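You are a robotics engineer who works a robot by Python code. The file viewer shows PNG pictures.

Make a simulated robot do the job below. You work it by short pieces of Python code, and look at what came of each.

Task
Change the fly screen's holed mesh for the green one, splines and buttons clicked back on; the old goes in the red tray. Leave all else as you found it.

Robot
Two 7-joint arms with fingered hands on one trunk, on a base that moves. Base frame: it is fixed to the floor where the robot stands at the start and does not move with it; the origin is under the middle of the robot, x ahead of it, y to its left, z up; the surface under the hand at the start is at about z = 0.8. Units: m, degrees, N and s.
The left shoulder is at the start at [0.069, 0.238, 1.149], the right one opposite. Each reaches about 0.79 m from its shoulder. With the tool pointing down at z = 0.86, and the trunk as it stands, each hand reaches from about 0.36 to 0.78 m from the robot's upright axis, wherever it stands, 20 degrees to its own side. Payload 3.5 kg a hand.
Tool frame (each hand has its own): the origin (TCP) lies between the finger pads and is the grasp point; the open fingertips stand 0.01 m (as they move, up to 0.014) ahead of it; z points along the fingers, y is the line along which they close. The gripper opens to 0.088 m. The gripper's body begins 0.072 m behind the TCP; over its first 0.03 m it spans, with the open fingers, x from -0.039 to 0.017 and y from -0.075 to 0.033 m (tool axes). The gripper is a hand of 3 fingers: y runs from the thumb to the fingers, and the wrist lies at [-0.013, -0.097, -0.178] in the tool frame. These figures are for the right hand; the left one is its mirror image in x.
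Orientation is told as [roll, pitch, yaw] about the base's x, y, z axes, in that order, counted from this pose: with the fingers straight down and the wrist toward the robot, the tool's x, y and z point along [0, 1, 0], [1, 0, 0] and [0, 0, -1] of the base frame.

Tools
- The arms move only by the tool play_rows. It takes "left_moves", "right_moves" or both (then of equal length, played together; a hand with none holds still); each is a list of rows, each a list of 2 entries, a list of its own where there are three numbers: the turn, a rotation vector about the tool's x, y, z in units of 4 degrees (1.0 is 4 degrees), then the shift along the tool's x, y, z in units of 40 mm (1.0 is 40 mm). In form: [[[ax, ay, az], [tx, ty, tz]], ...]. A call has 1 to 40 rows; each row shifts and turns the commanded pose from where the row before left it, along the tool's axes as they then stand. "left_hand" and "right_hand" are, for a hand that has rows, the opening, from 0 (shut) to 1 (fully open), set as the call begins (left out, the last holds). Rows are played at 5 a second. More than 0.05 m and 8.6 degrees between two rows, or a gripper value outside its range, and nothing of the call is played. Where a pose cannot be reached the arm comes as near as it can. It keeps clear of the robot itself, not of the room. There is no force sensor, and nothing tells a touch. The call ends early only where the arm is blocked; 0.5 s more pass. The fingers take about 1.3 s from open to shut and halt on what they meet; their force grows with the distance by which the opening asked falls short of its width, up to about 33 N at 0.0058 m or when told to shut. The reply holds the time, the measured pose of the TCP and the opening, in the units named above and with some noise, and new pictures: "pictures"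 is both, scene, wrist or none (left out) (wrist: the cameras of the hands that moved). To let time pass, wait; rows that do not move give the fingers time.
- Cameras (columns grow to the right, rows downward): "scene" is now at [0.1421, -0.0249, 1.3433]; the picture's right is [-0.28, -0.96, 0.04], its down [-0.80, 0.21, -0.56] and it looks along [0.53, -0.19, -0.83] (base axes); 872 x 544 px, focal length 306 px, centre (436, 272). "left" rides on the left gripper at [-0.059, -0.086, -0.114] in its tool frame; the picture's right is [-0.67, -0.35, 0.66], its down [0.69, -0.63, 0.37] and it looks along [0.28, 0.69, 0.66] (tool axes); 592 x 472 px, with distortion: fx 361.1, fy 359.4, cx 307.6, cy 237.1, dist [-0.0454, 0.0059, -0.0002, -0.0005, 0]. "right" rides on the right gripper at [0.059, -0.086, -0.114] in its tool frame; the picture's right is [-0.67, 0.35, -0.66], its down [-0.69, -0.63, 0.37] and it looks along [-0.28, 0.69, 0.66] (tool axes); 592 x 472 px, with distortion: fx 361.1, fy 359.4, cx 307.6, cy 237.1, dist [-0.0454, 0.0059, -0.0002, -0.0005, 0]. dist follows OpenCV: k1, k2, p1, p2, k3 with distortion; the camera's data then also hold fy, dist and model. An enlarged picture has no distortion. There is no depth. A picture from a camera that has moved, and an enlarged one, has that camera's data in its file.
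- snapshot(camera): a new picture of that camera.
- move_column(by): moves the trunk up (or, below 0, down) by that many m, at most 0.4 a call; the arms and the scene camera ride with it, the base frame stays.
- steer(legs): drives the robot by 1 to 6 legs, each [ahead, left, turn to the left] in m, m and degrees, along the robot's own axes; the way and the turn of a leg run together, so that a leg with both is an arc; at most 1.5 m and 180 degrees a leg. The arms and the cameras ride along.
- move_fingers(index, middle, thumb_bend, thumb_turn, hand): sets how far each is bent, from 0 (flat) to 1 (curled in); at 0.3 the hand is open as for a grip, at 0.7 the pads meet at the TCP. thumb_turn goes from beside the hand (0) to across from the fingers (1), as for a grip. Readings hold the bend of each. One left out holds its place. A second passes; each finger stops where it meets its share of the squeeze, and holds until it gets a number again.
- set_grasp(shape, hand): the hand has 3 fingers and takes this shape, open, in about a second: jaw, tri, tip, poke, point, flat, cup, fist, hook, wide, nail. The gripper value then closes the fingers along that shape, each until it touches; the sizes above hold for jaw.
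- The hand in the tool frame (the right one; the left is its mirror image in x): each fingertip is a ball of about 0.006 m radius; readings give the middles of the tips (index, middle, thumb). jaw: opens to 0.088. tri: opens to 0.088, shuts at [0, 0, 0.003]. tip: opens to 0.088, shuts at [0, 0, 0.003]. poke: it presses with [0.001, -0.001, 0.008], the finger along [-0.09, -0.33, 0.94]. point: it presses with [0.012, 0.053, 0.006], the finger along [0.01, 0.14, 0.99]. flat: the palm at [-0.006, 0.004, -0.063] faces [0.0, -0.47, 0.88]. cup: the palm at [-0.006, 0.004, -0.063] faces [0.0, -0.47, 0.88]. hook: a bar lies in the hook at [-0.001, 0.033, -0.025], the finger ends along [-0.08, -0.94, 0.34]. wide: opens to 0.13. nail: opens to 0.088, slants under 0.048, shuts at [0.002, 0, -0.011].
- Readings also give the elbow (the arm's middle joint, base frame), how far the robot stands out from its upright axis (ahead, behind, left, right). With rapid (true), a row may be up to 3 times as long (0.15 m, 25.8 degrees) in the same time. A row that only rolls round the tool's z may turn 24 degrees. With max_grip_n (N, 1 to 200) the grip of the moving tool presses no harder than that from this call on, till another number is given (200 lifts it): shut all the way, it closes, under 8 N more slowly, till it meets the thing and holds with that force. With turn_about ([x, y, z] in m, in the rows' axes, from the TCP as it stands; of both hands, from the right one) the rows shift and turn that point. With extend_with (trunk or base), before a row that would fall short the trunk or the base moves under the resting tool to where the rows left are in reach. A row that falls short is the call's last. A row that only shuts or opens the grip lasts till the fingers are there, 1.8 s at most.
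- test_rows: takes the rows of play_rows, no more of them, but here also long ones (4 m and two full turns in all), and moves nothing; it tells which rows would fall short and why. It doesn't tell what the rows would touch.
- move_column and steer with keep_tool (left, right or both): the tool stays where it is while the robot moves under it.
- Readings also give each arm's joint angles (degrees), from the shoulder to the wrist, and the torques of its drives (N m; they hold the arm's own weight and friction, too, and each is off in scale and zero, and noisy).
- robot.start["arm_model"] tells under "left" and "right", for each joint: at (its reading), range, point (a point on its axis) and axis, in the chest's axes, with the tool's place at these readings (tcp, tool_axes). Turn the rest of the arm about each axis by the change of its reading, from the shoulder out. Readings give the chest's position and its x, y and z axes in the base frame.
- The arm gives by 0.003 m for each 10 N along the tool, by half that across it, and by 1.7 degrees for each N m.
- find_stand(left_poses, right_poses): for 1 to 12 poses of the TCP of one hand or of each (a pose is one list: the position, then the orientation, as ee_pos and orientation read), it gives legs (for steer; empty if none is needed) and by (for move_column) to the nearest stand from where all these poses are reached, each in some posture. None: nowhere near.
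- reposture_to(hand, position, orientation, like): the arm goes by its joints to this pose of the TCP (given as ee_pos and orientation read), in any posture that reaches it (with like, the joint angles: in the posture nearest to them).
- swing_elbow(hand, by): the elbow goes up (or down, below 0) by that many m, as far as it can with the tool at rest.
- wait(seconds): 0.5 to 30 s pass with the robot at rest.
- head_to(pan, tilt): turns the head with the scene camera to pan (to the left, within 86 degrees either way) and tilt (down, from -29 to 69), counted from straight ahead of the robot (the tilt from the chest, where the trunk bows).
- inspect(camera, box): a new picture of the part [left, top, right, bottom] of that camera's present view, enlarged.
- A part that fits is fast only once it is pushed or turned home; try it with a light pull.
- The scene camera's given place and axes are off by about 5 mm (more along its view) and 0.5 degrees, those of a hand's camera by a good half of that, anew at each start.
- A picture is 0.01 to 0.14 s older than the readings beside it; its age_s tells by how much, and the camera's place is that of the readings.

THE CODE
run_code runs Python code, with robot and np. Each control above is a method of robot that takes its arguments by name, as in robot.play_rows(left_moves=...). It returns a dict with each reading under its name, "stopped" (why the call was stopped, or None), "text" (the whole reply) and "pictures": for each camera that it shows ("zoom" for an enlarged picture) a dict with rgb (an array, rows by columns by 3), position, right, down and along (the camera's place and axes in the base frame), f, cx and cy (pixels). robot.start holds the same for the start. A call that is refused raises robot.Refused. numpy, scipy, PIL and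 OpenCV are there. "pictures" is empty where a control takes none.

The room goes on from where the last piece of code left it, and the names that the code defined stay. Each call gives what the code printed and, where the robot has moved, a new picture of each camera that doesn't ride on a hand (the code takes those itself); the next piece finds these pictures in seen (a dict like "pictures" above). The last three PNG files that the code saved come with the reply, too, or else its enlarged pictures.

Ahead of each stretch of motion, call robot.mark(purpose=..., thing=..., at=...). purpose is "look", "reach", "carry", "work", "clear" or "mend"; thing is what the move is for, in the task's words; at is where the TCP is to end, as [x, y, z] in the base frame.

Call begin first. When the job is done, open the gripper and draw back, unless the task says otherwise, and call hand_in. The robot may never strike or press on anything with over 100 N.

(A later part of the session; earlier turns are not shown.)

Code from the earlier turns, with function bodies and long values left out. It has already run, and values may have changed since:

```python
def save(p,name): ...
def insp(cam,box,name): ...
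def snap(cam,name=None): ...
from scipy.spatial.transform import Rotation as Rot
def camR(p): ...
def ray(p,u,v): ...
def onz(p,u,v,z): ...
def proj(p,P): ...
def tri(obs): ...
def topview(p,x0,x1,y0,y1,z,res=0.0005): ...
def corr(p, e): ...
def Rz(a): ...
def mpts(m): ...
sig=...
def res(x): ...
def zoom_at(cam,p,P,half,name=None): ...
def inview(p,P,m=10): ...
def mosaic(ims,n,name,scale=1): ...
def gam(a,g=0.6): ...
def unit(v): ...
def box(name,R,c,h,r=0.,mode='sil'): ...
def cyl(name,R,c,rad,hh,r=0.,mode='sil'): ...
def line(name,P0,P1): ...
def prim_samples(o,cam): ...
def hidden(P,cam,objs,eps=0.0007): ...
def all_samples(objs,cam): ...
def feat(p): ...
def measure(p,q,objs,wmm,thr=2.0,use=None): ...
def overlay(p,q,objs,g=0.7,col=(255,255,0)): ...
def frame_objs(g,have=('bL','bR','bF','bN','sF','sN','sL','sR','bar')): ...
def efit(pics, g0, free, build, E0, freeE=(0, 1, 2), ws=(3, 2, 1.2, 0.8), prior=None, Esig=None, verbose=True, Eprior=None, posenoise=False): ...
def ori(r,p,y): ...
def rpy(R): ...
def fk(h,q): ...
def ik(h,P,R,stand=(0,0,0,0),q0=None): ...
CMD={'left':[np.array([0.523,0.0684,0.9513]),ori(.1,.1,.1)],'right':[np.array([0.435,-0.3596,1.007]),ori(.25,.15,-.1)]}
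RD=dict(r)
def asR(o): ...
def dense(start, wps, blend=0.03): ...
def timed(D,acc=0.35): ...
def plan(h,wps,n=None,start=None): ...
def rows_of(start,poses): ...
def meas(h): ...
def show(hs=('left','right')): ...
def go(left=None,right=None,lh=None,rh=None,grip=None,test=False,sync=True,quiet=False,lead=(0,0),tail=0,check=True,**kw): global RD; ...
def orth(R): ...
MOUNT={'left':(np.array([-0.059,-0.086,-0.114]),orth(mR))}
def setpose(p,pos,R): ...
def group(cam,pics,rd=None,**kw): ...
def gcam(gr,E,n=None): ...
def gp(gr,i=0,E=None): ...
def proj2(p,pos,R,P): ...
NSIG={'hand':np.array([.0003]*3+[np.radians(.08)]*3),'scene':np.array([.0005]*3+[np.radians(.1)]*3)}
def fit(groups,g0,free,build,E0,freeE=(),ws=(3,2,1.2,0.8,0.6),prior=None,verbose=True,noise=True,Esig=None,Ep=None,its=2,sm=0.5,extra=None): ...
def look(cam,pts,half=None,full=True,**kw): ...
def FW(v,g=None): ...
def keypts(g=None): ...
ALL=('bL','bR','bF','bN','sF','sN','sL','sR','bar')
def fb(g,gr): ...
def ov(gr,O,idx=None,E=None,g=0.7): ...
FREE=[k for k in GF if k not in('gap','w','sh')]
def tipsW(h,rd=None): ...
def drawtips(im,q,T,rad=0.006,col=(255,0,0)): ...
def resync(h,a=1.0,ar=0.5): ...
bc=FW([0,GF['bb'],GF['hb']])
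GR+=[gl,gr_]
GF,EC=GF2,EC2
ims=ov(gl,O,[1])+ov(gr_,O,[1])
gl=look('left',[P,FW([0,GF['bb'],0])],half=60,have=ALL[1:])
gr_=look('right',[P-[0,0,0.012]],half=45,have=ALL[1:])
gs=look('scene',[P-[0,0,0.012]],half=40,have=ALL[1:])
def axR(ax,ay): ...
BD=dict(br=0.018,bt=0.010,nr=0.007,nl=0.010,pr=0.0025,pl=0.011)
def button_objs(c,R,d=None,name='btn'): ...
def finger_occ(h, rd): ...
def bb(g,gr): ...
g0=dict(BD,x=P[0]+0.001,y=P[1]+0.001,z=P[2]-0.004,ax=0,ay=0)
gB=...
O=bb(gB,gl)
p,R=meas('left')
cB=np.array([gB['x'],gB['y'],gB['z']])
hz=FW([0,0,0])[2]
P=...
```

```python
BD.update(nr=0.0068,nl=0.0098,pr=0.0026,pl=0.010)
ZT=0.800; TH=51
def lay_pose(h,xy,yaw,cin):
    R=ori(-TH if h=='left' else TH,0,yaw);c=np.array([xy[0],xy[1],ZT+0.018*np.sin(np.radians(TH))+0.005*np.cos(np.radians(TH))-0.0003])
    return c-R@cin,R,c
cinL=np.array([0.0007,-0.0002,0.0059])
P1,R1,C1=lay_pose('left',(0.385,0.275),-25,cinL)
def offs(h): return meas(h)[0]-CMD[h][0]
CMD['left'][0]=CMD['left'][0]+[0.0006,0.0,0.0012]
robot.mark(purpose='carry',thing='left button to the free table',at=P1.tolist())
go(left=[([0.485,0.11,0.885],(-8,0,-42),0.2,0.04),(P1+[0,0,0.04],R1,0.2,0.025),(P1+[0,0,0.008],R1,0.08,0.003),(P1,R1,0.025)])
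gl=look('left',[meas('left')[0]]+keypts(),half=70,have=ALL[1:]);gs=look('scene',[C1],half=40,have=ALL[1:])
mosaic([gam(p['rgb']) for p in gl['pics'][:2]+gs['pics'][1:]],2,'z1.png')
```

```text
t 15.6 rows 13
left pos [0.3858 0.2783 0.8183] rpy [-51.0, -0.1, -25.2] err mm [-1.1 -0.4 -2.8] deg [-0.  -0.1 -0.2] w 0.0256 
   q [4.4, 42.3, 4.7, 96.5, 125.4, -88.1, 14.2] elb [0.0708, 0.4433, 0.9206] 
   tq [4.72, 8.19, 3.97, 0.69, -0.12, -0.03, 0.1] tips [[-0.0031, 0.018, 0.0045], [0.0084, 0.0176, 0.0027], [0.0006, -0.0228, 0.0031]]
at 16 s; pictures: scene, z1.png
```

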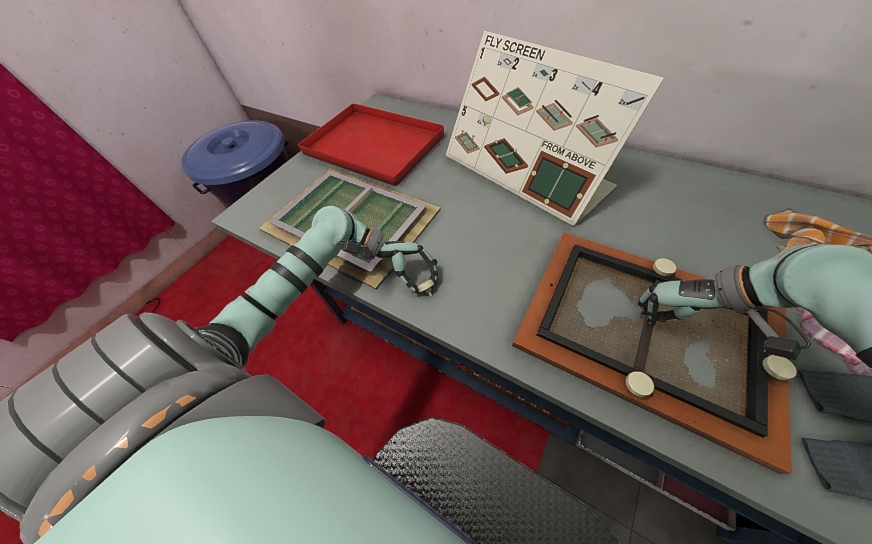

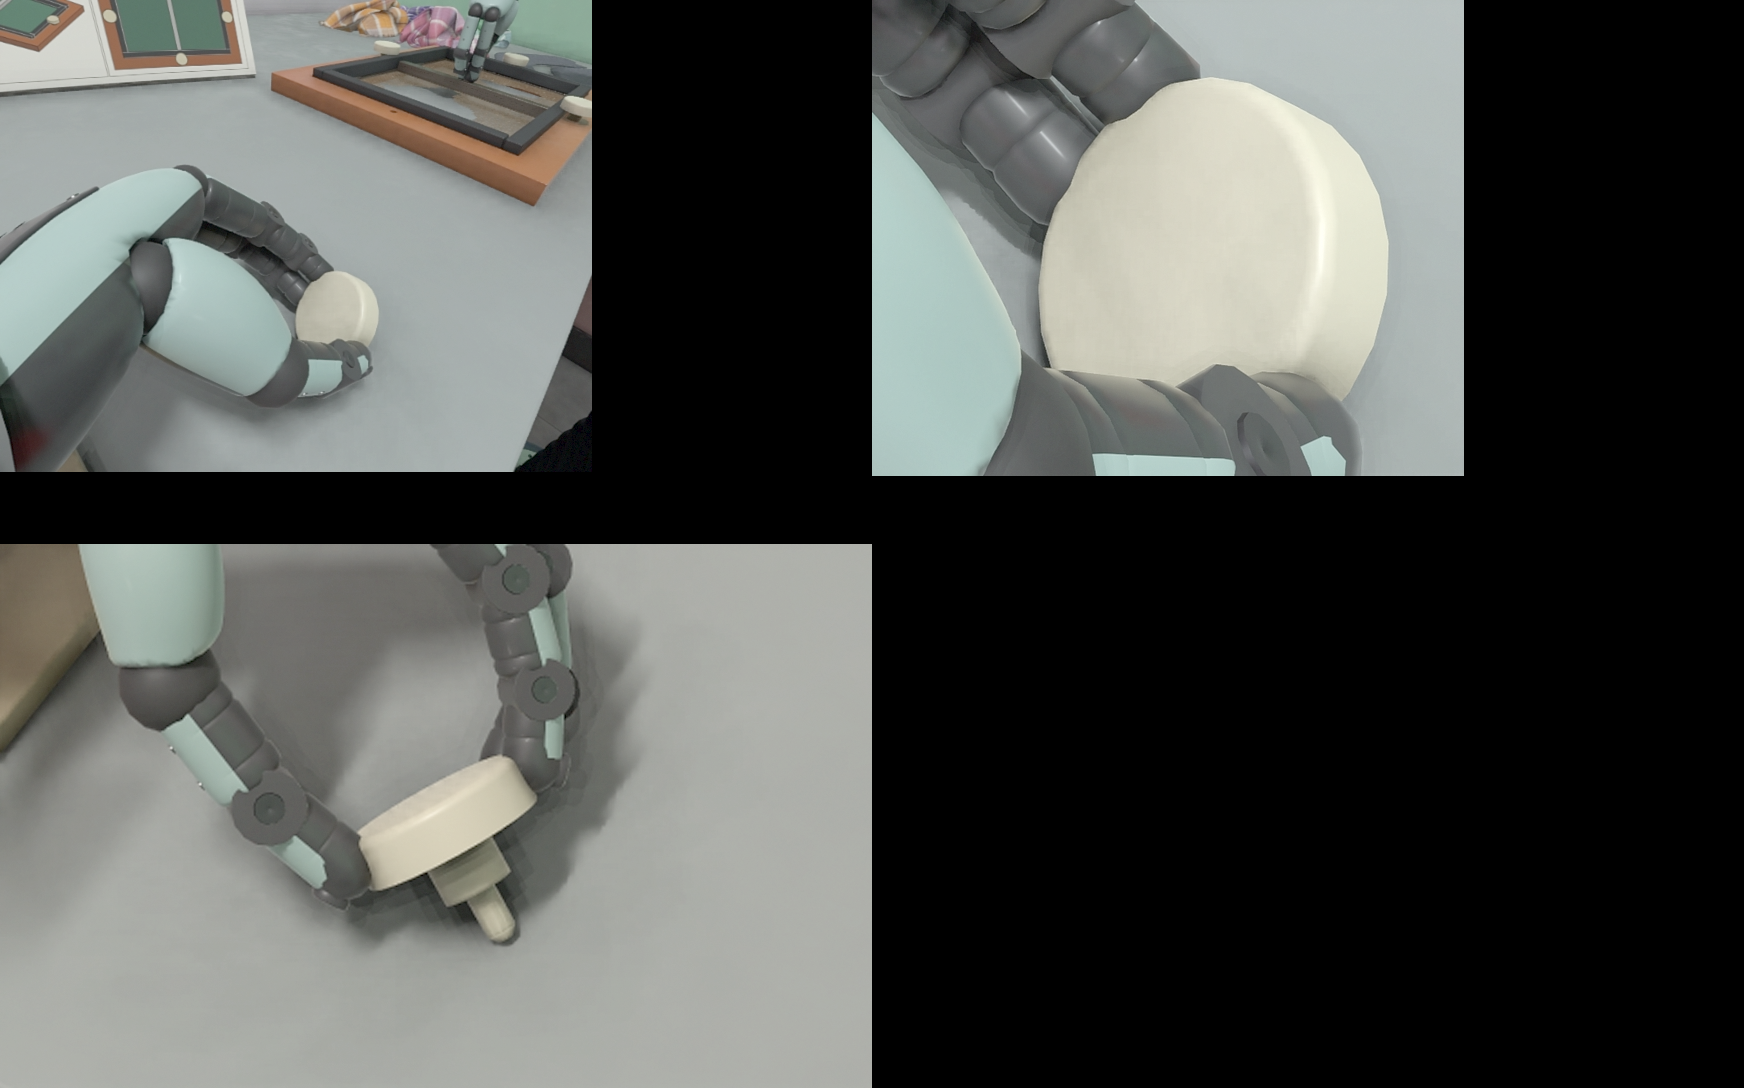

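```python
print(np.round((gl['pics'][0]['position']-gl['pos'])*1000,1),np.round(np.degrees(Rot.from_matrix(camR(gl['pics'][0])@gl['R'].T).as_rotvec()),2))
NSIG['hand']=np.array([.0007]*3+[np.radians(.1)]*3)
GR.append(gl)
GF2,EC2=fit(GR,GF,FREE,fb,EC,freeE=[0,1,2],ws=(6,4,3,2,1.2,0.8,0.6),prior={'zt':0.004},Esig=sig*1.5,verbose=2)
GF,EC=GF2,EC2
p,R=meas('left');c=p+R@cinL;rv=Rot.align_vectors([-R[:,2]],[[0,0,1]])[0].as_rotvec()
g0=dict(BD,x=c[0],y=c[1],z=c[2],ax=rv[0],ay=rv[1])
gB,_=fit([gl,gs],g0,['x','y','z','ax','ay'],bb,EC,ws=(4,3,2,1.2,0.8,0.6),prior=dict(ax=0.2,ay=0.2),verbose=2)
O=bb(gB,gl)
mosaic(ov(gl,O,[1,2,3])+ov(gs,O,[1]),2,'z1.png')
cB=np.array([gB['x'],gB['y'],gB['z']]);a=axR(gB['ax'],gB['ay'])[:,2];print('in tool',R.T@(cB-p),R.T@a)
def lows(c,a):
    s=np.hypot(a[0],a[1]);return c[2]-0.005*a[2]-0.018*s+0.0005, c[2]-0.0248*a[2]-0.0018*s
print('rim, peg z',lows(cB,a))
```

```text
[2.  0.4 1.2] [-0.01  0.09  0.12]
n [1325, 1163, 219, 381, 650, 852, 377, 558, 2195] med|e| [0.1, 0.08, 0.07, 0.07, 0.11, 0.14, 0.14, 0.17, 0.11]
cx=0.5085(0.0005) cy=-0.1187(0.0005) yaw=0.0280(0.0016) zt=0.7992(0.0009) hf=0.0194(0.0001) hs=0.0095(0.0000) hb=0.0199(0.0001) A=0.1450(0.0002) B=0.1955(0.0003) a=0.1136(0.0001) b=0.1638(0.0002) ba=0.1242(0.0002) bb=0.1744(0.0002) br=0.0180(0.0000) bt=0.0101(0.0001) barw=0.0112(0.0001) barh=0.0044(0.0000)
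E [[ 0.0005  0.0012 -0.0011 -0.0016 -0.0053  0.0052]
 [-0.0013 -0.0015  0.008   0.0004 -0.0074 -0.0025]
 [-0.0011 -0.0002 -0.0029  0.0013  0.0041  0.0049]] sd [[0.0006 0.0009 0.0011 0.0014 0.0016 0.0018]
 [0.0008 0.0008 0.0008 0.0012 0.0013 0.0014]
 [0.0008 0.0007 0.0009 0.0015 0.0013 0.0014]]
scene [-0.02 -0.38 -0.04] [-0.04  0.    0.  ]
scene [-0.27  0.26  0.08] [ 0.04  0.04 -0.  ]
left [-0.63  0.09 -0.41] [ 0.02  0.08 -0.05]
right [0.08 0.01 0.59] [-0.04 -0.    0.04]
left [ 0.85 -0.27  0.28] [ 0.   -0.1   0.05]
right [0.11 0.22 0.14] [ 0.02  0.02 -0.03]
left [-0.38  0.32 -0.89] [ 0.01 -0.04  0.05]
right [-0.15 -0.36 -0.72] [ 0.    0.03 -0.03]
left [0.72 0.23 0.93] [-0.12  0.01 -0.01]
n [2266, 917] med|e| [0.11, 0.39]
x=0.3839(0.0002) y=0.2756(0.0002) z=0.8160(0.0002) ax=-0.8197(0.0108) ay=0.3872(0.0116)
left [0.75 0.28 0.96] [-0.12  0.01 -0.01]
scene [-0.34  0.22  0.03] [0.02 0.02 0.01]
in tool [-0.0003 -0.0005  0.004 ] [ 0.0164  0.0022 -0.9999]
rim, peg z (np.float64(0.7992815923936775), np.float64(0.7993313577497321))
at 16 s; pictures: z1.png
```

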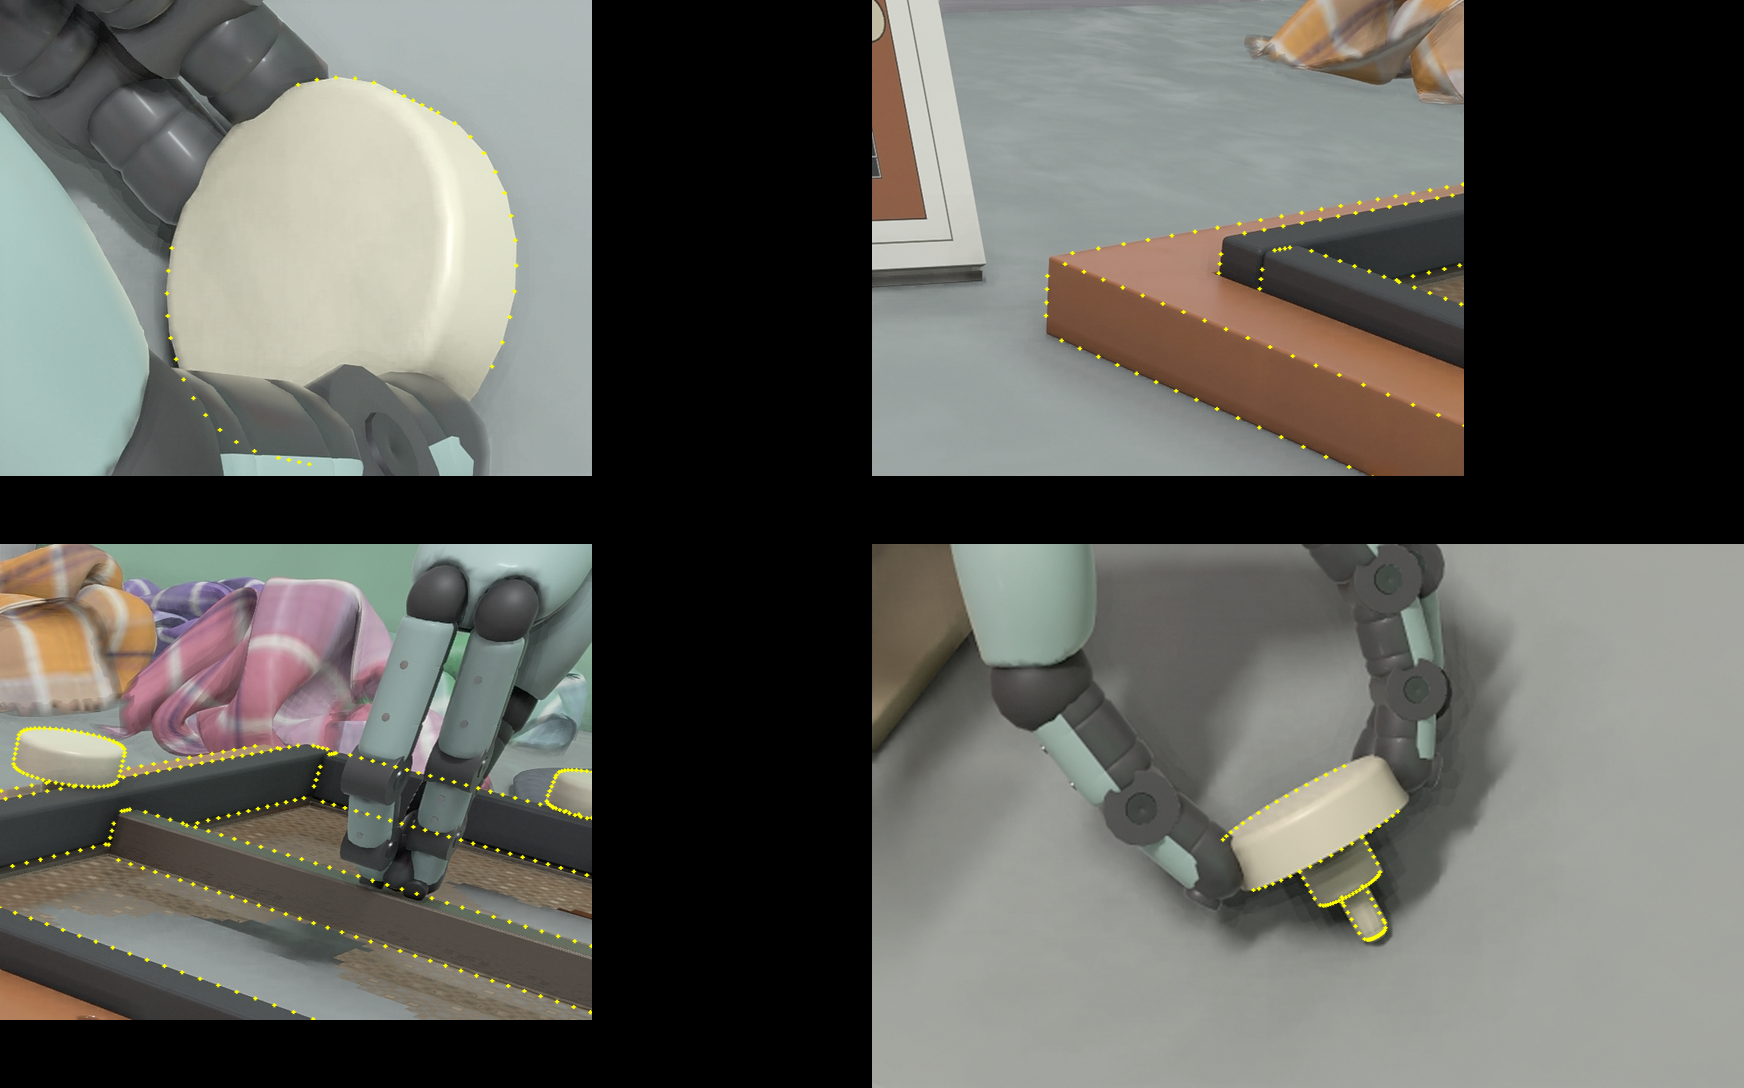

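```python
CMD['left'][0]=CMD['left'][0]+[-0.0002,-0.0001,-0.0010]
def group(cam,pics,rd=None,free=True,**kw):
    rd=rd or RD
    if cam=='scene': pos,R=np.array(pics[0]['position']),camR(pics[0]);tp=None
    else:
        p,Rt=np.array(rd[cam+'_ee_pos']),ori(*rd[cam+'_orientation'])
        Rp=camR(pics[0])@MOUNT[cam][1].T;pp=np.array(pics[0]['position'])-Rt@MOUNT[cam][0]
        if np.linalg.norm(CMD[cam][0]-p)>0.0035: free=False
        p=0.5*CMD[cam][0]+0.3*p+0.2*pp if free else 0.6*p+0.4*pp
        Rt=Rot.from_rotvec(0.4*Rot.from_matrix(Rp@Rt.T).as_rotvec()).as_matrix()@Rt
        tp=(p,Rt);pos=p+Rt@MOUNT[cam][0];R=Rt@MOUNT[cam][1]
    for p in pics: feat(p)
    return dict(cam=cam,pics=pics,pos=pos,R=R,tp=tp,n=np.zeros(6),rd=rd,**kw)
HAVE=['bR','bF','bN','sF','sN','sL','sR','bar']
BV={'bL':(0,1),'bR':(0,-1),'bF':(1,0),'bN':(-1,0)}
def hole(k,g=None): g=g or GF;return FW([BV[k][0]*g['ba'],BV[k][1]*g['bb'],0],g)
def bgrasp(h,k,yaw):
    R=ori(0,0,yaw);c=hole(k)+[0,0,0.0149];return c-R@[0.001 if h=='left' else -0.001,0,0.0045],R,c
LAID=[dict(P=CMD['left'][0].copy(),R=CMD['left'][1].copy(),c=cB,a=a,h='left')]
robot.mark(purpose='clear',thing='left button, laid on the table',at=(CMD['left'][0]-0.03*R1[:,2]).tolist())
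go(left=[],lh=0.64,quiet=True)
tg,Rg,bc=bgrasp('left','bN',-55)
robot.mark(purpose='reach',thing='near button',at=tg.tolist())
p0=CMD['left'][0]
go(left=[(p0-0.03*R1[:,2]+[0,0,0.012],R1,0.1,0.015),([0.39,0.17,0.90],(-25,0,-38),0.22,0.05),(tg+[0,0.01,0.05],Rg,0.22,0.03),(tg+[0,0,0.015],Rg,0.1,0.006),(tg,Rg,0.04)])
gl=look('left',[bc],half=80,have=HAVE[:]);gr_=look('right',[bc],half=70,free=False,have=HAVE[:]);gs=look('scene',[cB],half=40,have=HAVE[:])
O=frame_objs(GF,HAVE)+button_objs(cB,axR(gB['ax'],gB['ay']))
ims=ov(gl,O)+ov(gr_,O,[0])+ov(gs,O,[1]);drawtips(ims[1],gp(gl,1),tipsW('left'))
mosaic(ims,2,'z1.png')
```

```text
t 21.2 rows 16
left pos [ 0.3834 -0.1223  0.8403] rpy [0.0, -0.2, -55.0] err mm [-0.1  0.5  2.3] deg [-0.2 -0.1  0. ] w 0.0593 
   q [53.9, 12.8, -59.8, 104.9, 56.2, -90.0, 56.6] elb [0.2928, 0.2396, 0.945] 
   tq [9.7, 1.01, 4.27, 1.23, -0.29, -0.09, 0.13] tips [[-0.0054, 0.0333, 0.0045], [0.0093, 0.0337, 0.004], [0.0001, -0.0338, 0.003]]
at 21 s; pictures: scene, z1.png
```

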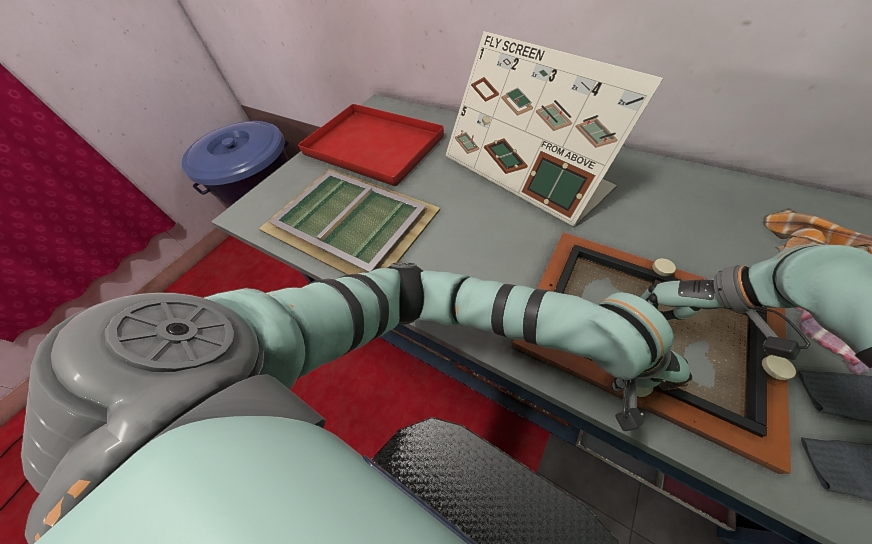

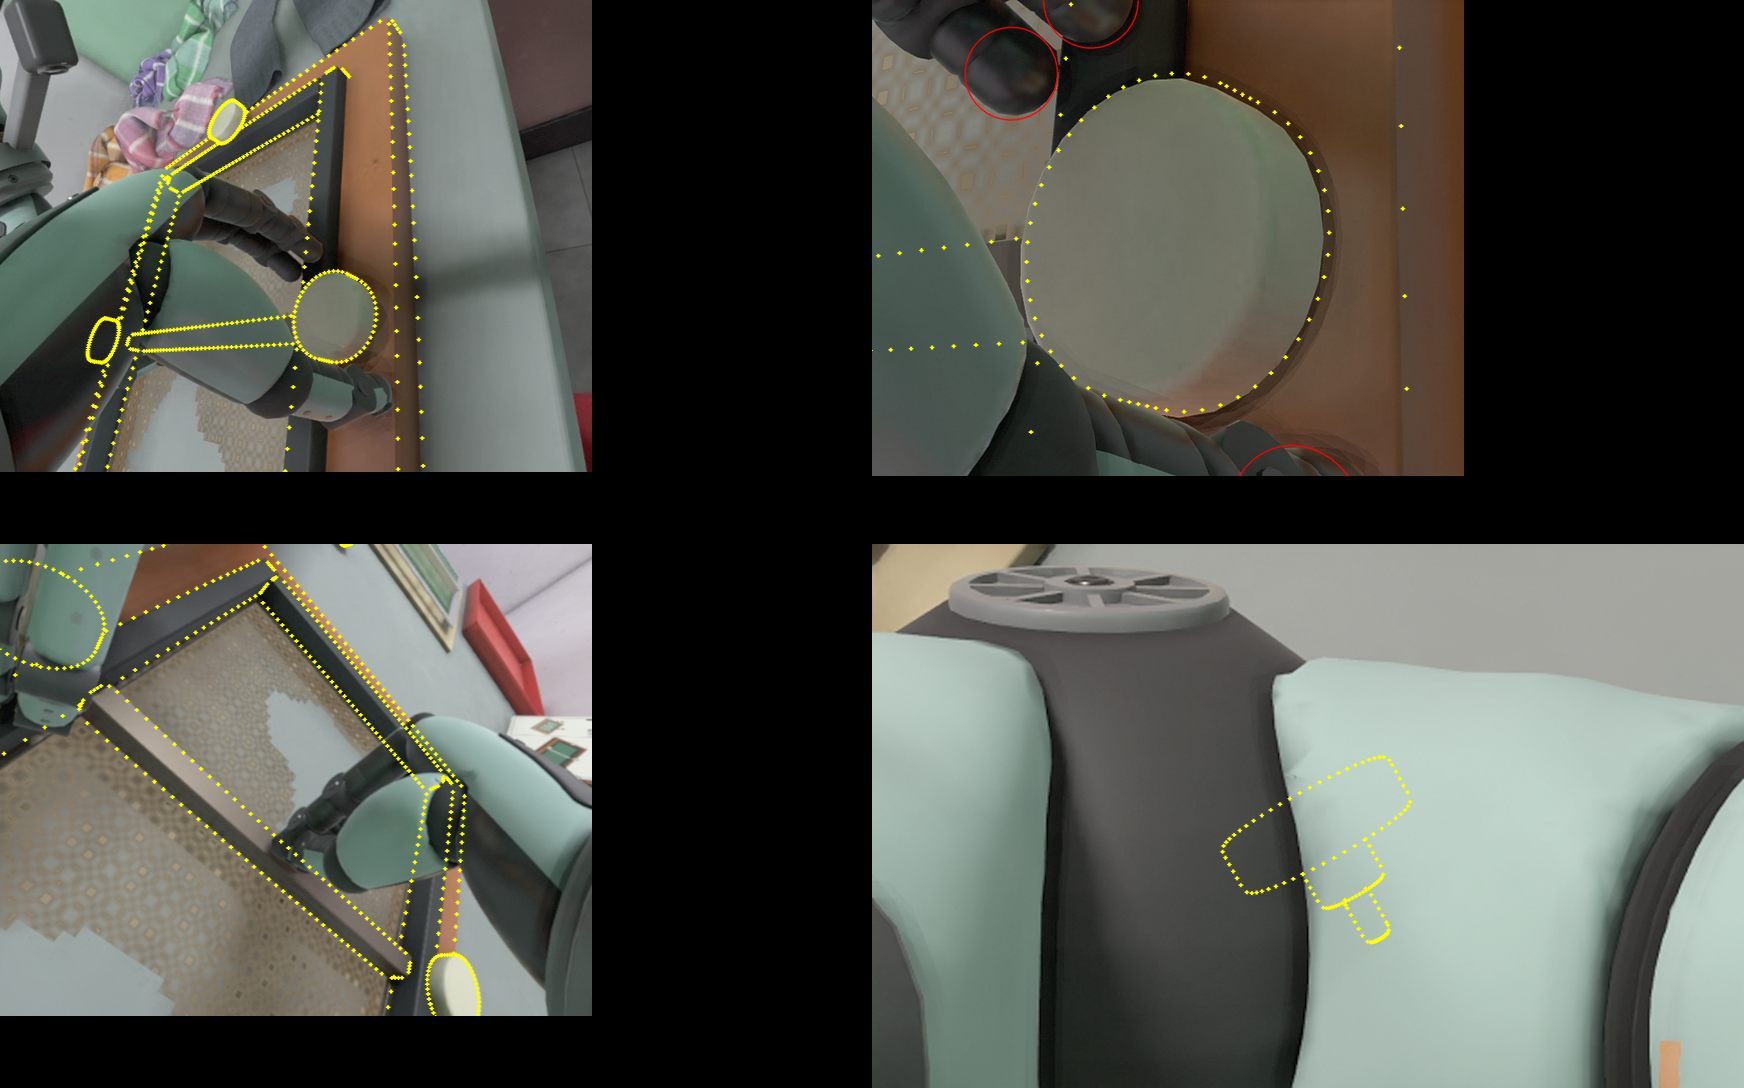

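```python
def truepose(gr,verbose=False):
    fit([gr],GF,[],fb,EC,ws=(3,2,1.2,0.8,0.6),verbose=verbose)
    return gtool(gr)
def gtool(gr): return gr['tp'][0]+gr['n'][:3],Rot.from_rotvec(gr['n'][3:]).as_matrix()@gr['tp'][1]
tp=truepose(gl);print('true-cmd',np.round((tp[0]-CMD['left'][0])*1000,1),'pic-cmd',np.round((gl['pics'][0]['position']-meas('left')[1]@MOUNT['left'][0]-CMD['left'][0])*1000,1));GR.append(gl)
def up(h,dz,v=0.02,b=0.002): return (CMD[h][0]+[0,0,dz],CMD[h][1],v,b)
robot.mark(purpose='work',thing='near button: grip and pull out',at=(tg+[0,0,0.03]).tolist())
go(left=[],lh=0.0,grip=26,quiet=True);show(['left'])
go(left=[up('left',0.011,0.015),up('left',0.03,0.05)],right=[up('right',-0.004,0.02)],lead=(1,0))
gl=look('left',[meas('left')[0]],half=70,have=HAVE[:]);gr_=look('right',[meas('left')[0]],half=90,free=False,have=HAVE[:])
mosaic([gam(p['rgb']) for p in gl['pics']+gr_['pics']],2,'z1.png')
```

```text
true-cmd [-0.8 -0.4  0.9] pic-cmd [-0.3 -0.6  1.7]
left pos [ 0.3838 -0.1224  0.8398] rpy [0.0, -0.1, -54.9] err mm [0.3 0.4 1.8] deg [-0.1 -0.1  0.1] w 0.0251 
   q [53.9, 12.8, -59.8, 104.8, 56.2, -90.0, 56.6] elb [0.2928, 0.2396, 0.945] 
   tq [10.34, -0.53, 4.74, 0.9, 0.02, -0.03, 0.11] tips [[-0.0064, 0.0188, 0.0034], [0.0089, 0.0189, 0.0028], [-0.0006, -0.0212, 0.0028]]
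t 25.0 rows 7
left pos [ 0.3833 -0.1221  0.8697] rpy [0.0, -0.1, -54.9] err mm [-0.2  0.7  1.7] deg [-0.1 -0.1  0.1] w 0.0237 
   q [56.6, 12.9, -57.6, 107.1, 60.9, -95.0, 59.5] elb [0.3032, 0.2368, 0.9558] 
   tq [10.32, -0.69, 5.02, 0.96, -0.19, 0.09, 0.22] tips [[-0.0057, 0.0175, 0.003], [0.0089, 0.0189, 0.0028], [-0.0001, -0.0209, 0.0028]]
right pos [ 0.5087 -0.1173  0.8325] rpy [0.0, 0.1, 91.4] err mm [-0.3  0.8  7.1] deg [-0.1 -0.  -0.1] w 0.0 
   q [60.1, 46.6, -55.8, 84.1, 118.0, -73.1, -34.2] elb [0.3038, -0.3951, 1.0376] 
   tq [6.34, 6.01, 1.48, -1.2, -0.94, -0.91, -0.17] tips [[0.0037, -0.0023, 0.0012], [-0.009, -0.0003, 0.0015], [-0.002, 0.0012, 0.0003]]
at 25 s; pictures: scene, z1.png
```

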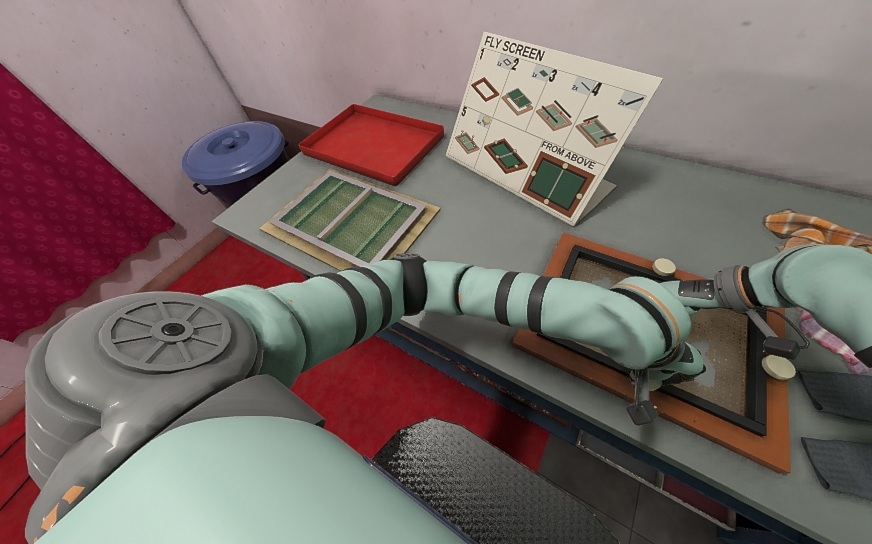

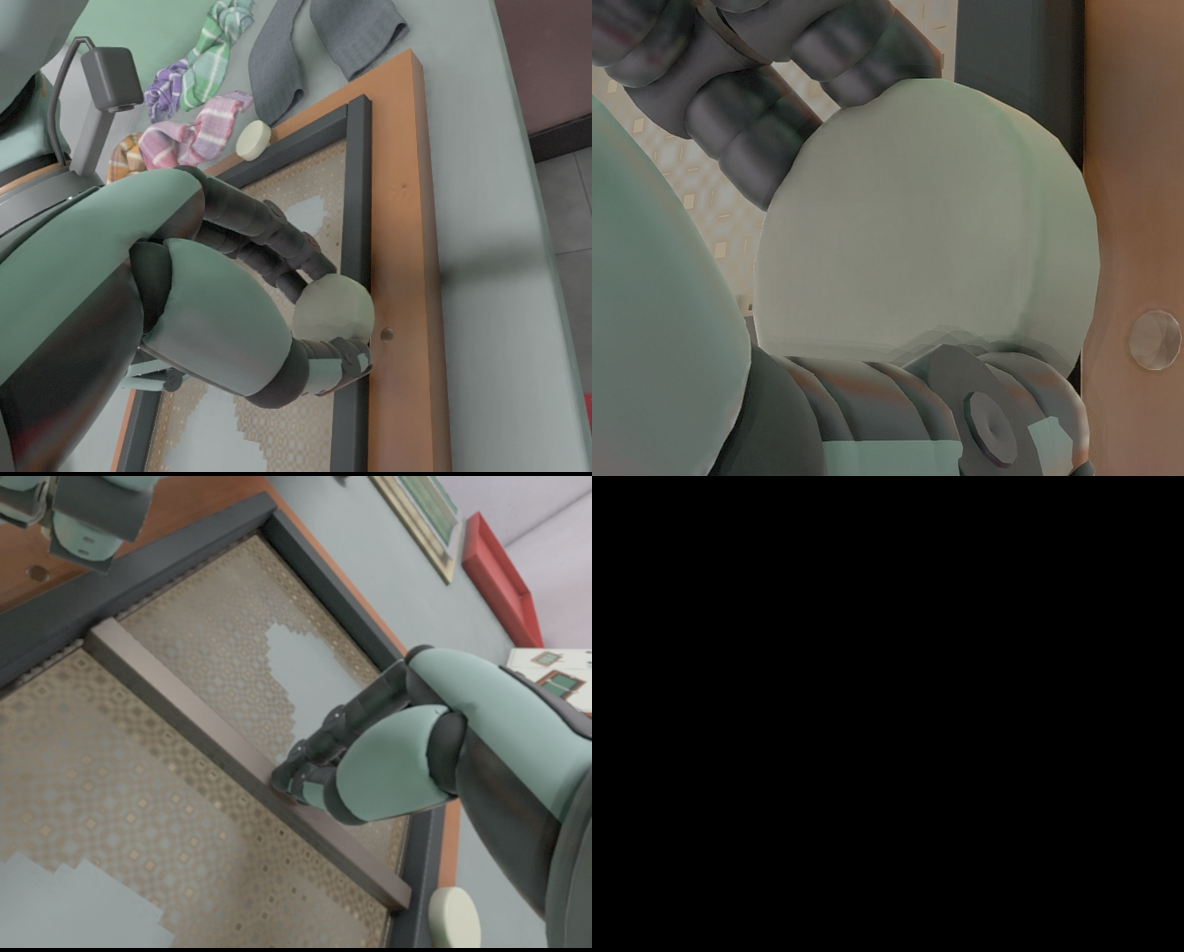

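```python
def button_in_hand(h,groups,c0=None):
    gr0=[g for g in groups if g['cam']==h][0]
    if gr0.get('use') is None: truepose(gr0)
    p,R=gtool(gr0);c=p+R@(c0 if c0 is not None else np.array([0,0,0.0045]));rv=Rot.align_vectors([-R[:,2]],[[0,0,1]])[0].as_rotvec()
    g0=dict(BD,x=c[0],y=c[1],z=c[2],ax=rv[0],ay=rv[1])
    def b2(g,gr): return frame_objs(GF,gr.get('have',ALL))+button_objs(np.array([g['x'],g['y'],g['z']]),axR(g['ax'],g['ay']),g)+finger_occ(h,gr['rd'])
    g,_=fit(groups,g0,['x','y','z','ax','ay'],b2,EC,ws=(3,2,1.2,0.8,0.6,0.5),prior=dict(ax=0.15,ay=0.15))
    p,R=gtool(gr0);c=np.array([g['x'],g['y'],g['z']]);a=axR(g['ax'],g['ay'])[:,2]
    print('in tool',R.T@(c-p),R.T@a,'true-cmd',np.round((p-CMD[h][0])*1000,1));return R.T@(c-p),R.T@a,c,a,b2(g,gr0)
HAVE.remove('bN');gl['have']=HAVE[:]
cin,ain,c,a,O=button_in_hand('left',[gl])
ZT=0.7993;TH=51.8
P2,R2,C2=lay_pose('left',(0.475,0.27),-25,cin)
def holdpose(h,v,o,pre=0.003):
    R=ori(*o);return FW(v)-0.003*R[:,2]+[0,0,0.006-pre],R
H,RH=holdpose('right',[0.131,-0.13,0],(0,-15,55));print(H)
robot.mark(purpose='carry',thing='near button to the free table; right hand to the far rim',at=P2.tolist())
go(left=[([0.40,-0.04,0.895],(-5,0,-52),0.2,0.04),([0.46,0.18,0.885],(-42,0,-30),0.22,0.04),(P2+[0,0,0.035],R2,0.2,0.02),(P2+[0,0,0.008],R2,0.08,0.003),(P2,R2,0.025)],
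   right=[up('right',0.045,0.12,0.02),(H+[0,0,0.045],RH,0.2,0.025),(H+[0,0,0.008],RH,0.08,0.003),(H,RH,0.025)],grip=14)
gl=look('left',[meas('left')[0]]+keypts()[:4],half=70,have=HAVE[:]);gs=look('scene',[C2,LAID[0]['c']],half=40,have=HAVE[:]);gr_=look('right',[H,hole('bF')],free=False,have=HAVE[:])
cin,ain,c,a,O=button_in_hand('left',[gl,gs],cin);print(lows(c,a))
O+=button_objs(LAID[0]['c'],Rot.align_vectors([LAID[0]['a']],[[0,0,1]])[0].as_matrix())
mosaic(ov(gs,O,[1,2])+ov(gl,O,[1])+ov(gr_,O,[0]),2,'z1.png')
```

```text
n [385] med|e| [0.21]
x=0.3865(0.0010) y=-0.1222(0.0006) z=0.8604(0.0014) ax=-0.0287(0.0519) ay=-0.0422(0.0361)
in tool [0.0031 0.0016 0.0082] [-0.0172 -0.0453 -0.9988] true-cmd [-0.5  0.2  0.6]
[ 0.6426 -0.2456  0.8245]
t 28.6 rows 15
left pos [0.4761 0.2747 0.8253] rpy [-52.1, 0.1, -25.0] err mm [ 0.7 -0.1  1.6] deg [-0.2  0.2  0. ] w 0.0274 
   q [23.0, 47.8, -10.6, 77.3, 131.6, -81.5, 7.8] elb [0.1668, 0.4526, 0.9525] 
   tq [8.78, 9.73, 5.07, 1.33, 0.4, 0.23, 0.17] tips [[-0.0053, 0.0173, 0.0028], [0.0089, 0.0189, 0.0028], [-0.0015, -0.0217, 0.0017]]
right pos [ 0.6426 -0.2449  0.8284] rpy [-0.2, -15.0, 55.1] err mm [-0.   0.7  3.9] deg [-0.1 -0.2  0. ] w 0.0 
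   q [54.8, 46.1, -41.2, 55.9, 123.4, -56.9, -47.2] elb [0.2892, -0.4028, 1.0243] 
   tq [10.08, 7.26, 3.39, 0.33, -0.12, -0.35, -0.03] tips [[0.0037, -0.0023, 0.0012], [-0.009, -0.0003, 0.0015], [-0.002, 0.0012, 0.0003]]
n [823, 935] med|e| [0.15, 0.37]
x=0.4753(0.0003) y=0.2711(0.0002) z=0.8156(0.0003) ax=-0.7341(0.0144) ay=0.4361(0.0170)
in tool [0.0033 0.001  0.008 ] [-0.0564  0.0745 -0.9956] true-cmd [ 0.7  0.6 -0.6]
(np.float64(0.799243944375266), np.float64(0.7979466627604763))
at 29 s; pictures: scene, z1.png
```

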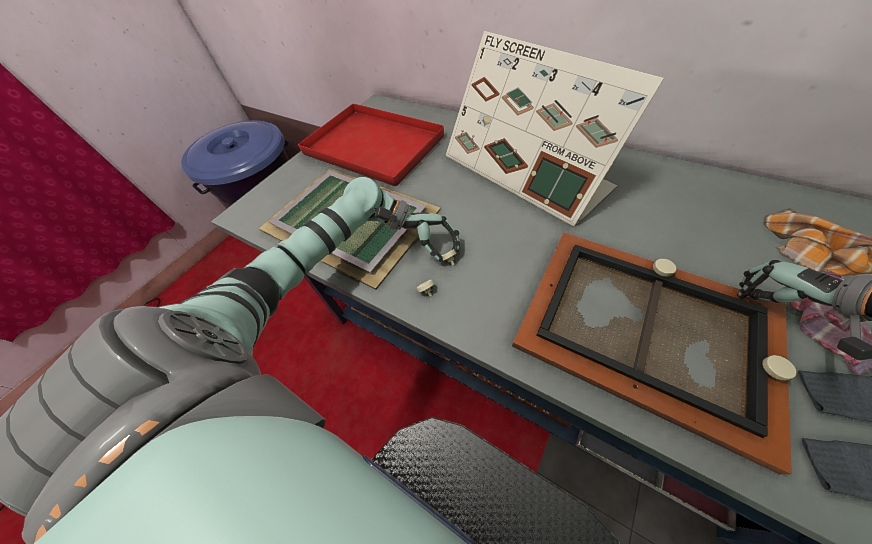

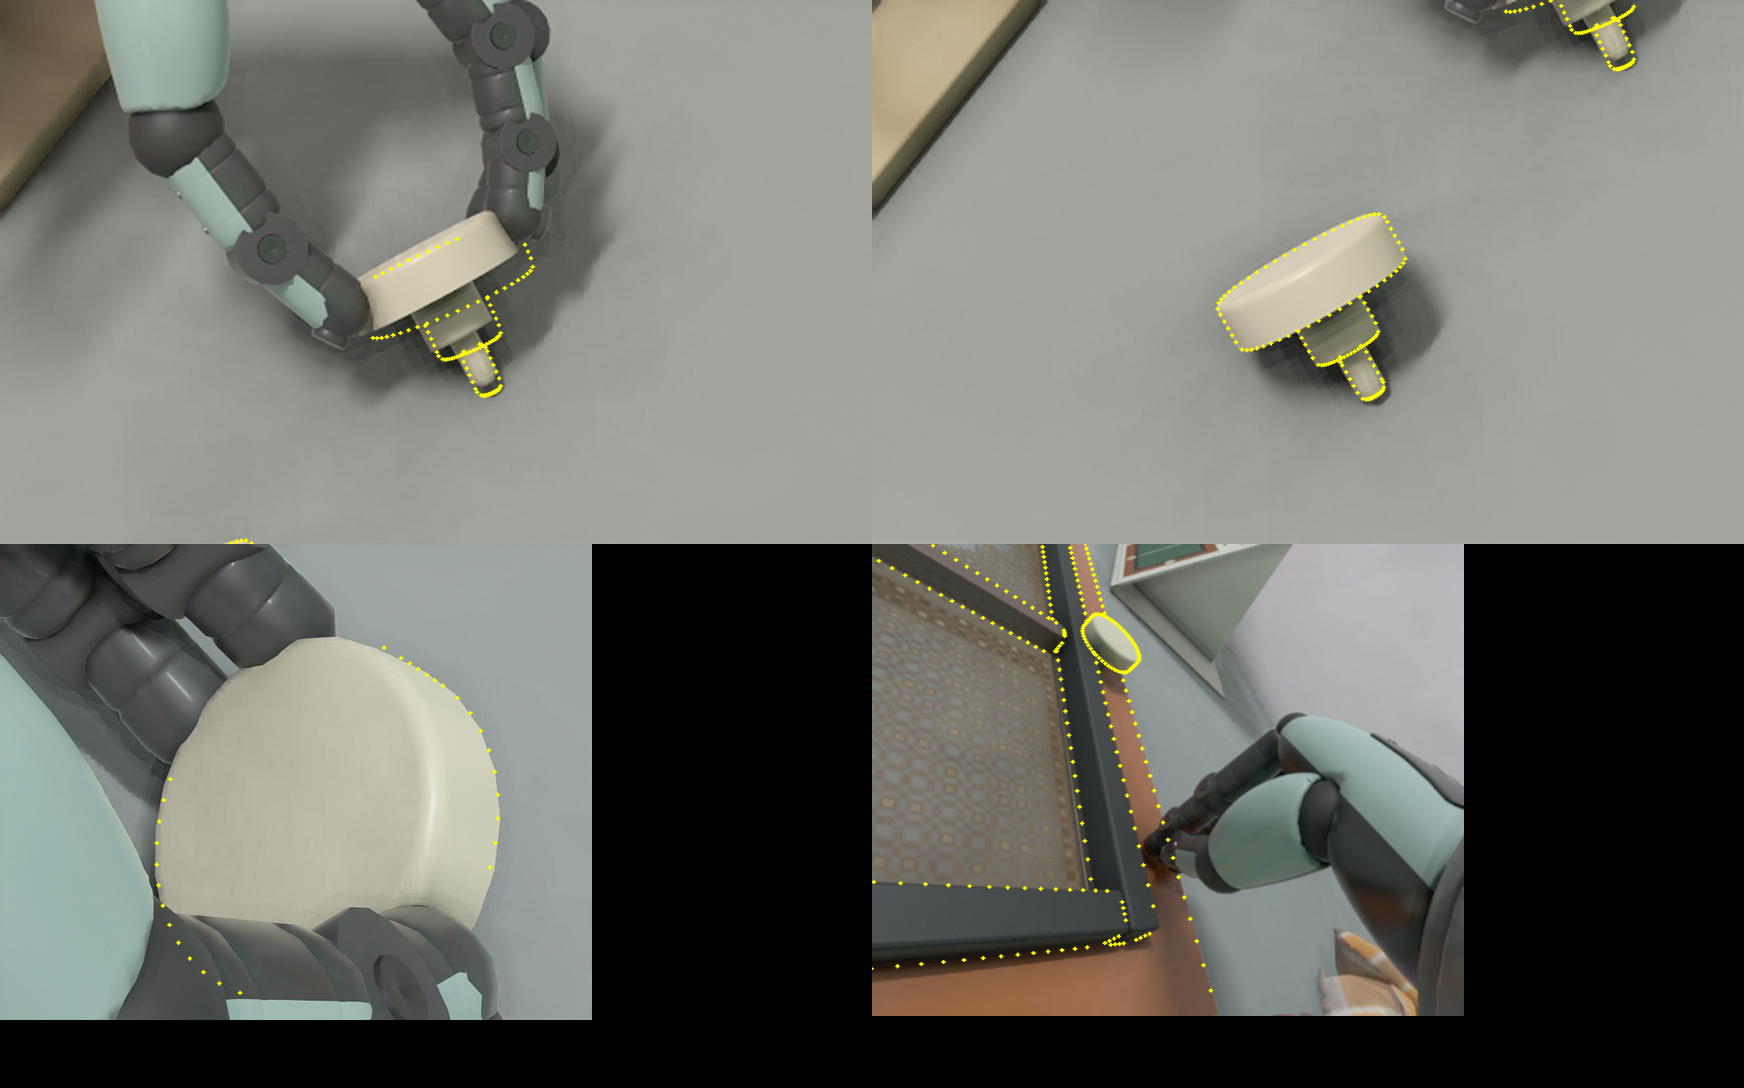

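```python
def button_in_hand(h,groups,c0=None,a0=(0,0),pri=None,ws=(3,2,1.5,1.0,0.7,0.5)):
    gr0=[g for g in groups if g['cam']==h][0]
    if gr0.get('use') is None: truepose(gr0)
    p,R=gtool(gr0);t=np.array(gr0['rd'][h+'_fingertips'])
    c0=c0 if c0 is not None else np.array([0.001 if h=='left' else -0.001,(t[:2,1].mean()+t[2,1])/2+0.0005,0.004])
    g0=dict(BD,x=c0[0],y=c0[1],z=c0[2],ax=a0[0],ay=a0[1]);Fl=np.diag([1.,-1,-1])
    def pose(g): p,R=gtool(gr0);return p+R@[g['x'],g['y'],g['z']],R@axR(g['ax'],g['ay'])@Fl
    def b2(g,gr): return frame_objs(GF,gr.get('have',ALL))+button_objs(*pose(g),g)+finger_occ(h,gr['rd'])
    pr=dict(x=0.0015,y=0.0007,z=0.0015,ax=0.05,ay=0.05);pr.update(pri or {})
    g,_=fit(groups,g0,['x','y','z','ax','ay'],b2,EC,ws=ws,prior=pr)
    p,R=gtool(gr0);c,Rb=pose(g);a=Rb[:,2]
    print('in tool',R.T@(c-p),R.T@a,'true-cmd',np.round((p-CMD[h][0])*1000,1));return R.T@(c-p),R.T@a,c,a,b2(g,gr0)
def finger_occ(h,rd):
    p,R=np.array(rd[h+'_ee_pos']),ori(*rd[h+'_orientation']);O=[]
    for i,t in enumerate(rd[h+'_fingertips']):
        s=-1 if i==2 else 1;t=np.array(t)+[0,s*0.003,0];d=unit([0,s*0.55,-1]);Rf=R@Rot.from_rotvec([np.arctan2(-d[1],d[2]),0,0]).as_matrix()
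        O.append(cyl('f',Rf,p+R@(t+d*0.021),0.0075,0.027,0,'none'))
    return O
cin,ain,c,a,O=button_in_hand('left',[gl,gs]);print(lows(c,a))
mosaic(ov(gs,O,[1])+ov(gl,O,[1]),2,'z1.png')
```

```text
n [833, 1015] med|e| [0.14, 0.29]
x=0.0023(0.0002) y=-0.0015(0.0003) z=0.0050(0.0002) ax=0.0142(0.0090) ay=-0.0206(0.0091)
in tool [ 0.0023 -0.0015  0.005 ] [ 0.0206  0.0142 -0.9997] true-cmd [ 0.8  0.6 -0.6]
(np.float64(0.8014153559659878), np.float64(0.8020277321488718))
at 29 s; pictures: z1.png
```

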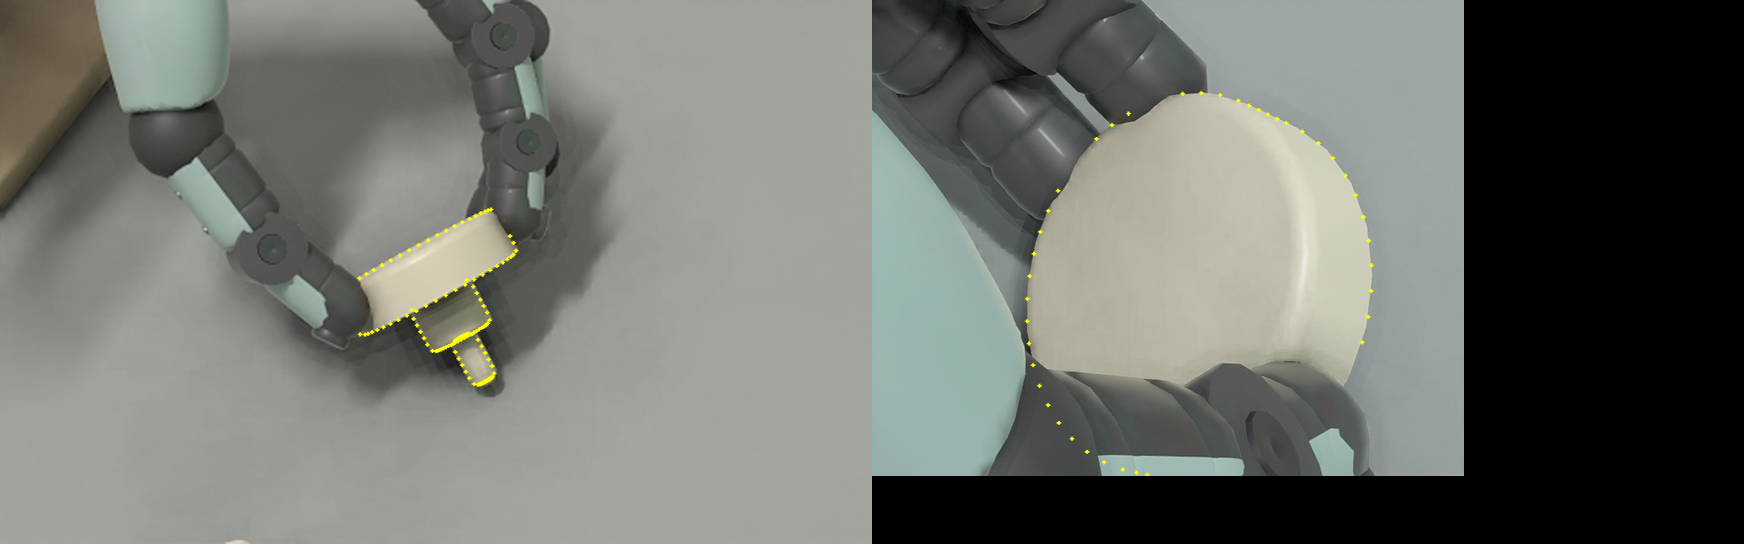

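```python
go(left=[up('left',-0.0027,0.015)],quiet=True)
LAID.append(dict(P=CMD['left'][0].copy(),R=CMD['left'][1].copy(),c=c-[0,0,0.0023],a=a,h='left'))
robot.mark(purpose='clear',thing='near button, laid on the table',at=(CMD['left'][0]-0.03*R2[:,2]).tolist())
go(left=[],lh=0.64,quiet=True)
tg,Rg,bc=bgrasp('left','bF',-40);tg=tg+[0.0003,0,-0.0005]
robot.mark(purpose='reach',thing='far button',at=tg.tolist())
p0=CMD['left'][0]
go(left=[(p0-0.03*R2[:,2]+[0,0,0.012],R2,0.1,0.015),([0.52,0.17,0.895],(-28,0,-32),0.22,0.05),(tg+[-0.008,0.015,0.048],Rg,0.22,0.03),(tg+[0,0,0.015],Rg,0.1,0.006),(tg,Rg,0.04)])
show(['right']);print(RD['chest position'])
gl=look('left',[bc],half=80,have=HAVE[:]);gr_=look('right',[bc],half=70,free=False,have=HAVE[:]);gs=look('scene',[bc],half=90,have=HAVE[:])
tp=truepose(gl,True);print('true-cmd',np.round((tp[0]-CMD['left'][0])*1000,1),'button in tool',tp[1].T@(bc-tp[0]))
O=frame_objs(GF,HAVE)
ims=ov(gl,O)+ov(gr_,O,[1])+ov(gs,O,[1]);drawtips(ims[1],gp(gl,1),tipsW('left'))
mosaic(ims,2,'z1.png')
```

```text
t 34.8 rows 16
left pos [ 0.6329 -0.1168  0.8361] rpy [0.1, 0.1, -40.0] err mm [ 0.6 -0.8 -1.4] deg [ 0.1  0.  -0. ] w 0.0566 
   q [79.6, -1.9, -46.3, 31.1, 64.2, -56.9, 18.3] elb [0.3385, 0.1316, 1.0565] 
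   tq [14.65, 2.59, 3.15, 1.46, 0.0, 0.22, 0.23] tips [[-0.0058, 0.033, 0.0039], [0.0097, 0.0348, 0.0037], [0.0, -0.0361, 0.003]]
right pos [ 0.6425 -0.2452  0.8283] rpy [-0.2, -15.1, 55.1] err mm [-0.1  0.4  3.8] deg [-0.  -0.2  0. ] w 0.0 
   q [54.8, 46.3, -41.3, 56.4, 123.3, -56.7, -46.9] elb [0.2848, -0.4021, 1.0214] 
   tq [9.7, 8.13, 3.61, 0.3, -0.19, -0.3, -0.08] tips [[0.0037, -0.0023, 0.0012], [-0.0091, 0.0011, 0.0029], [-0.002, 0.0012, 0.0003]]
[0.0159, -0.0021, 1.1515]
n [230] med|e| [0.16]

true-cmd [ 0.5 -0.2 -0.6] button in tool [ 0.0006 -0.0007  0.0034]
at 35 s; pictures: scene, z1.png
```

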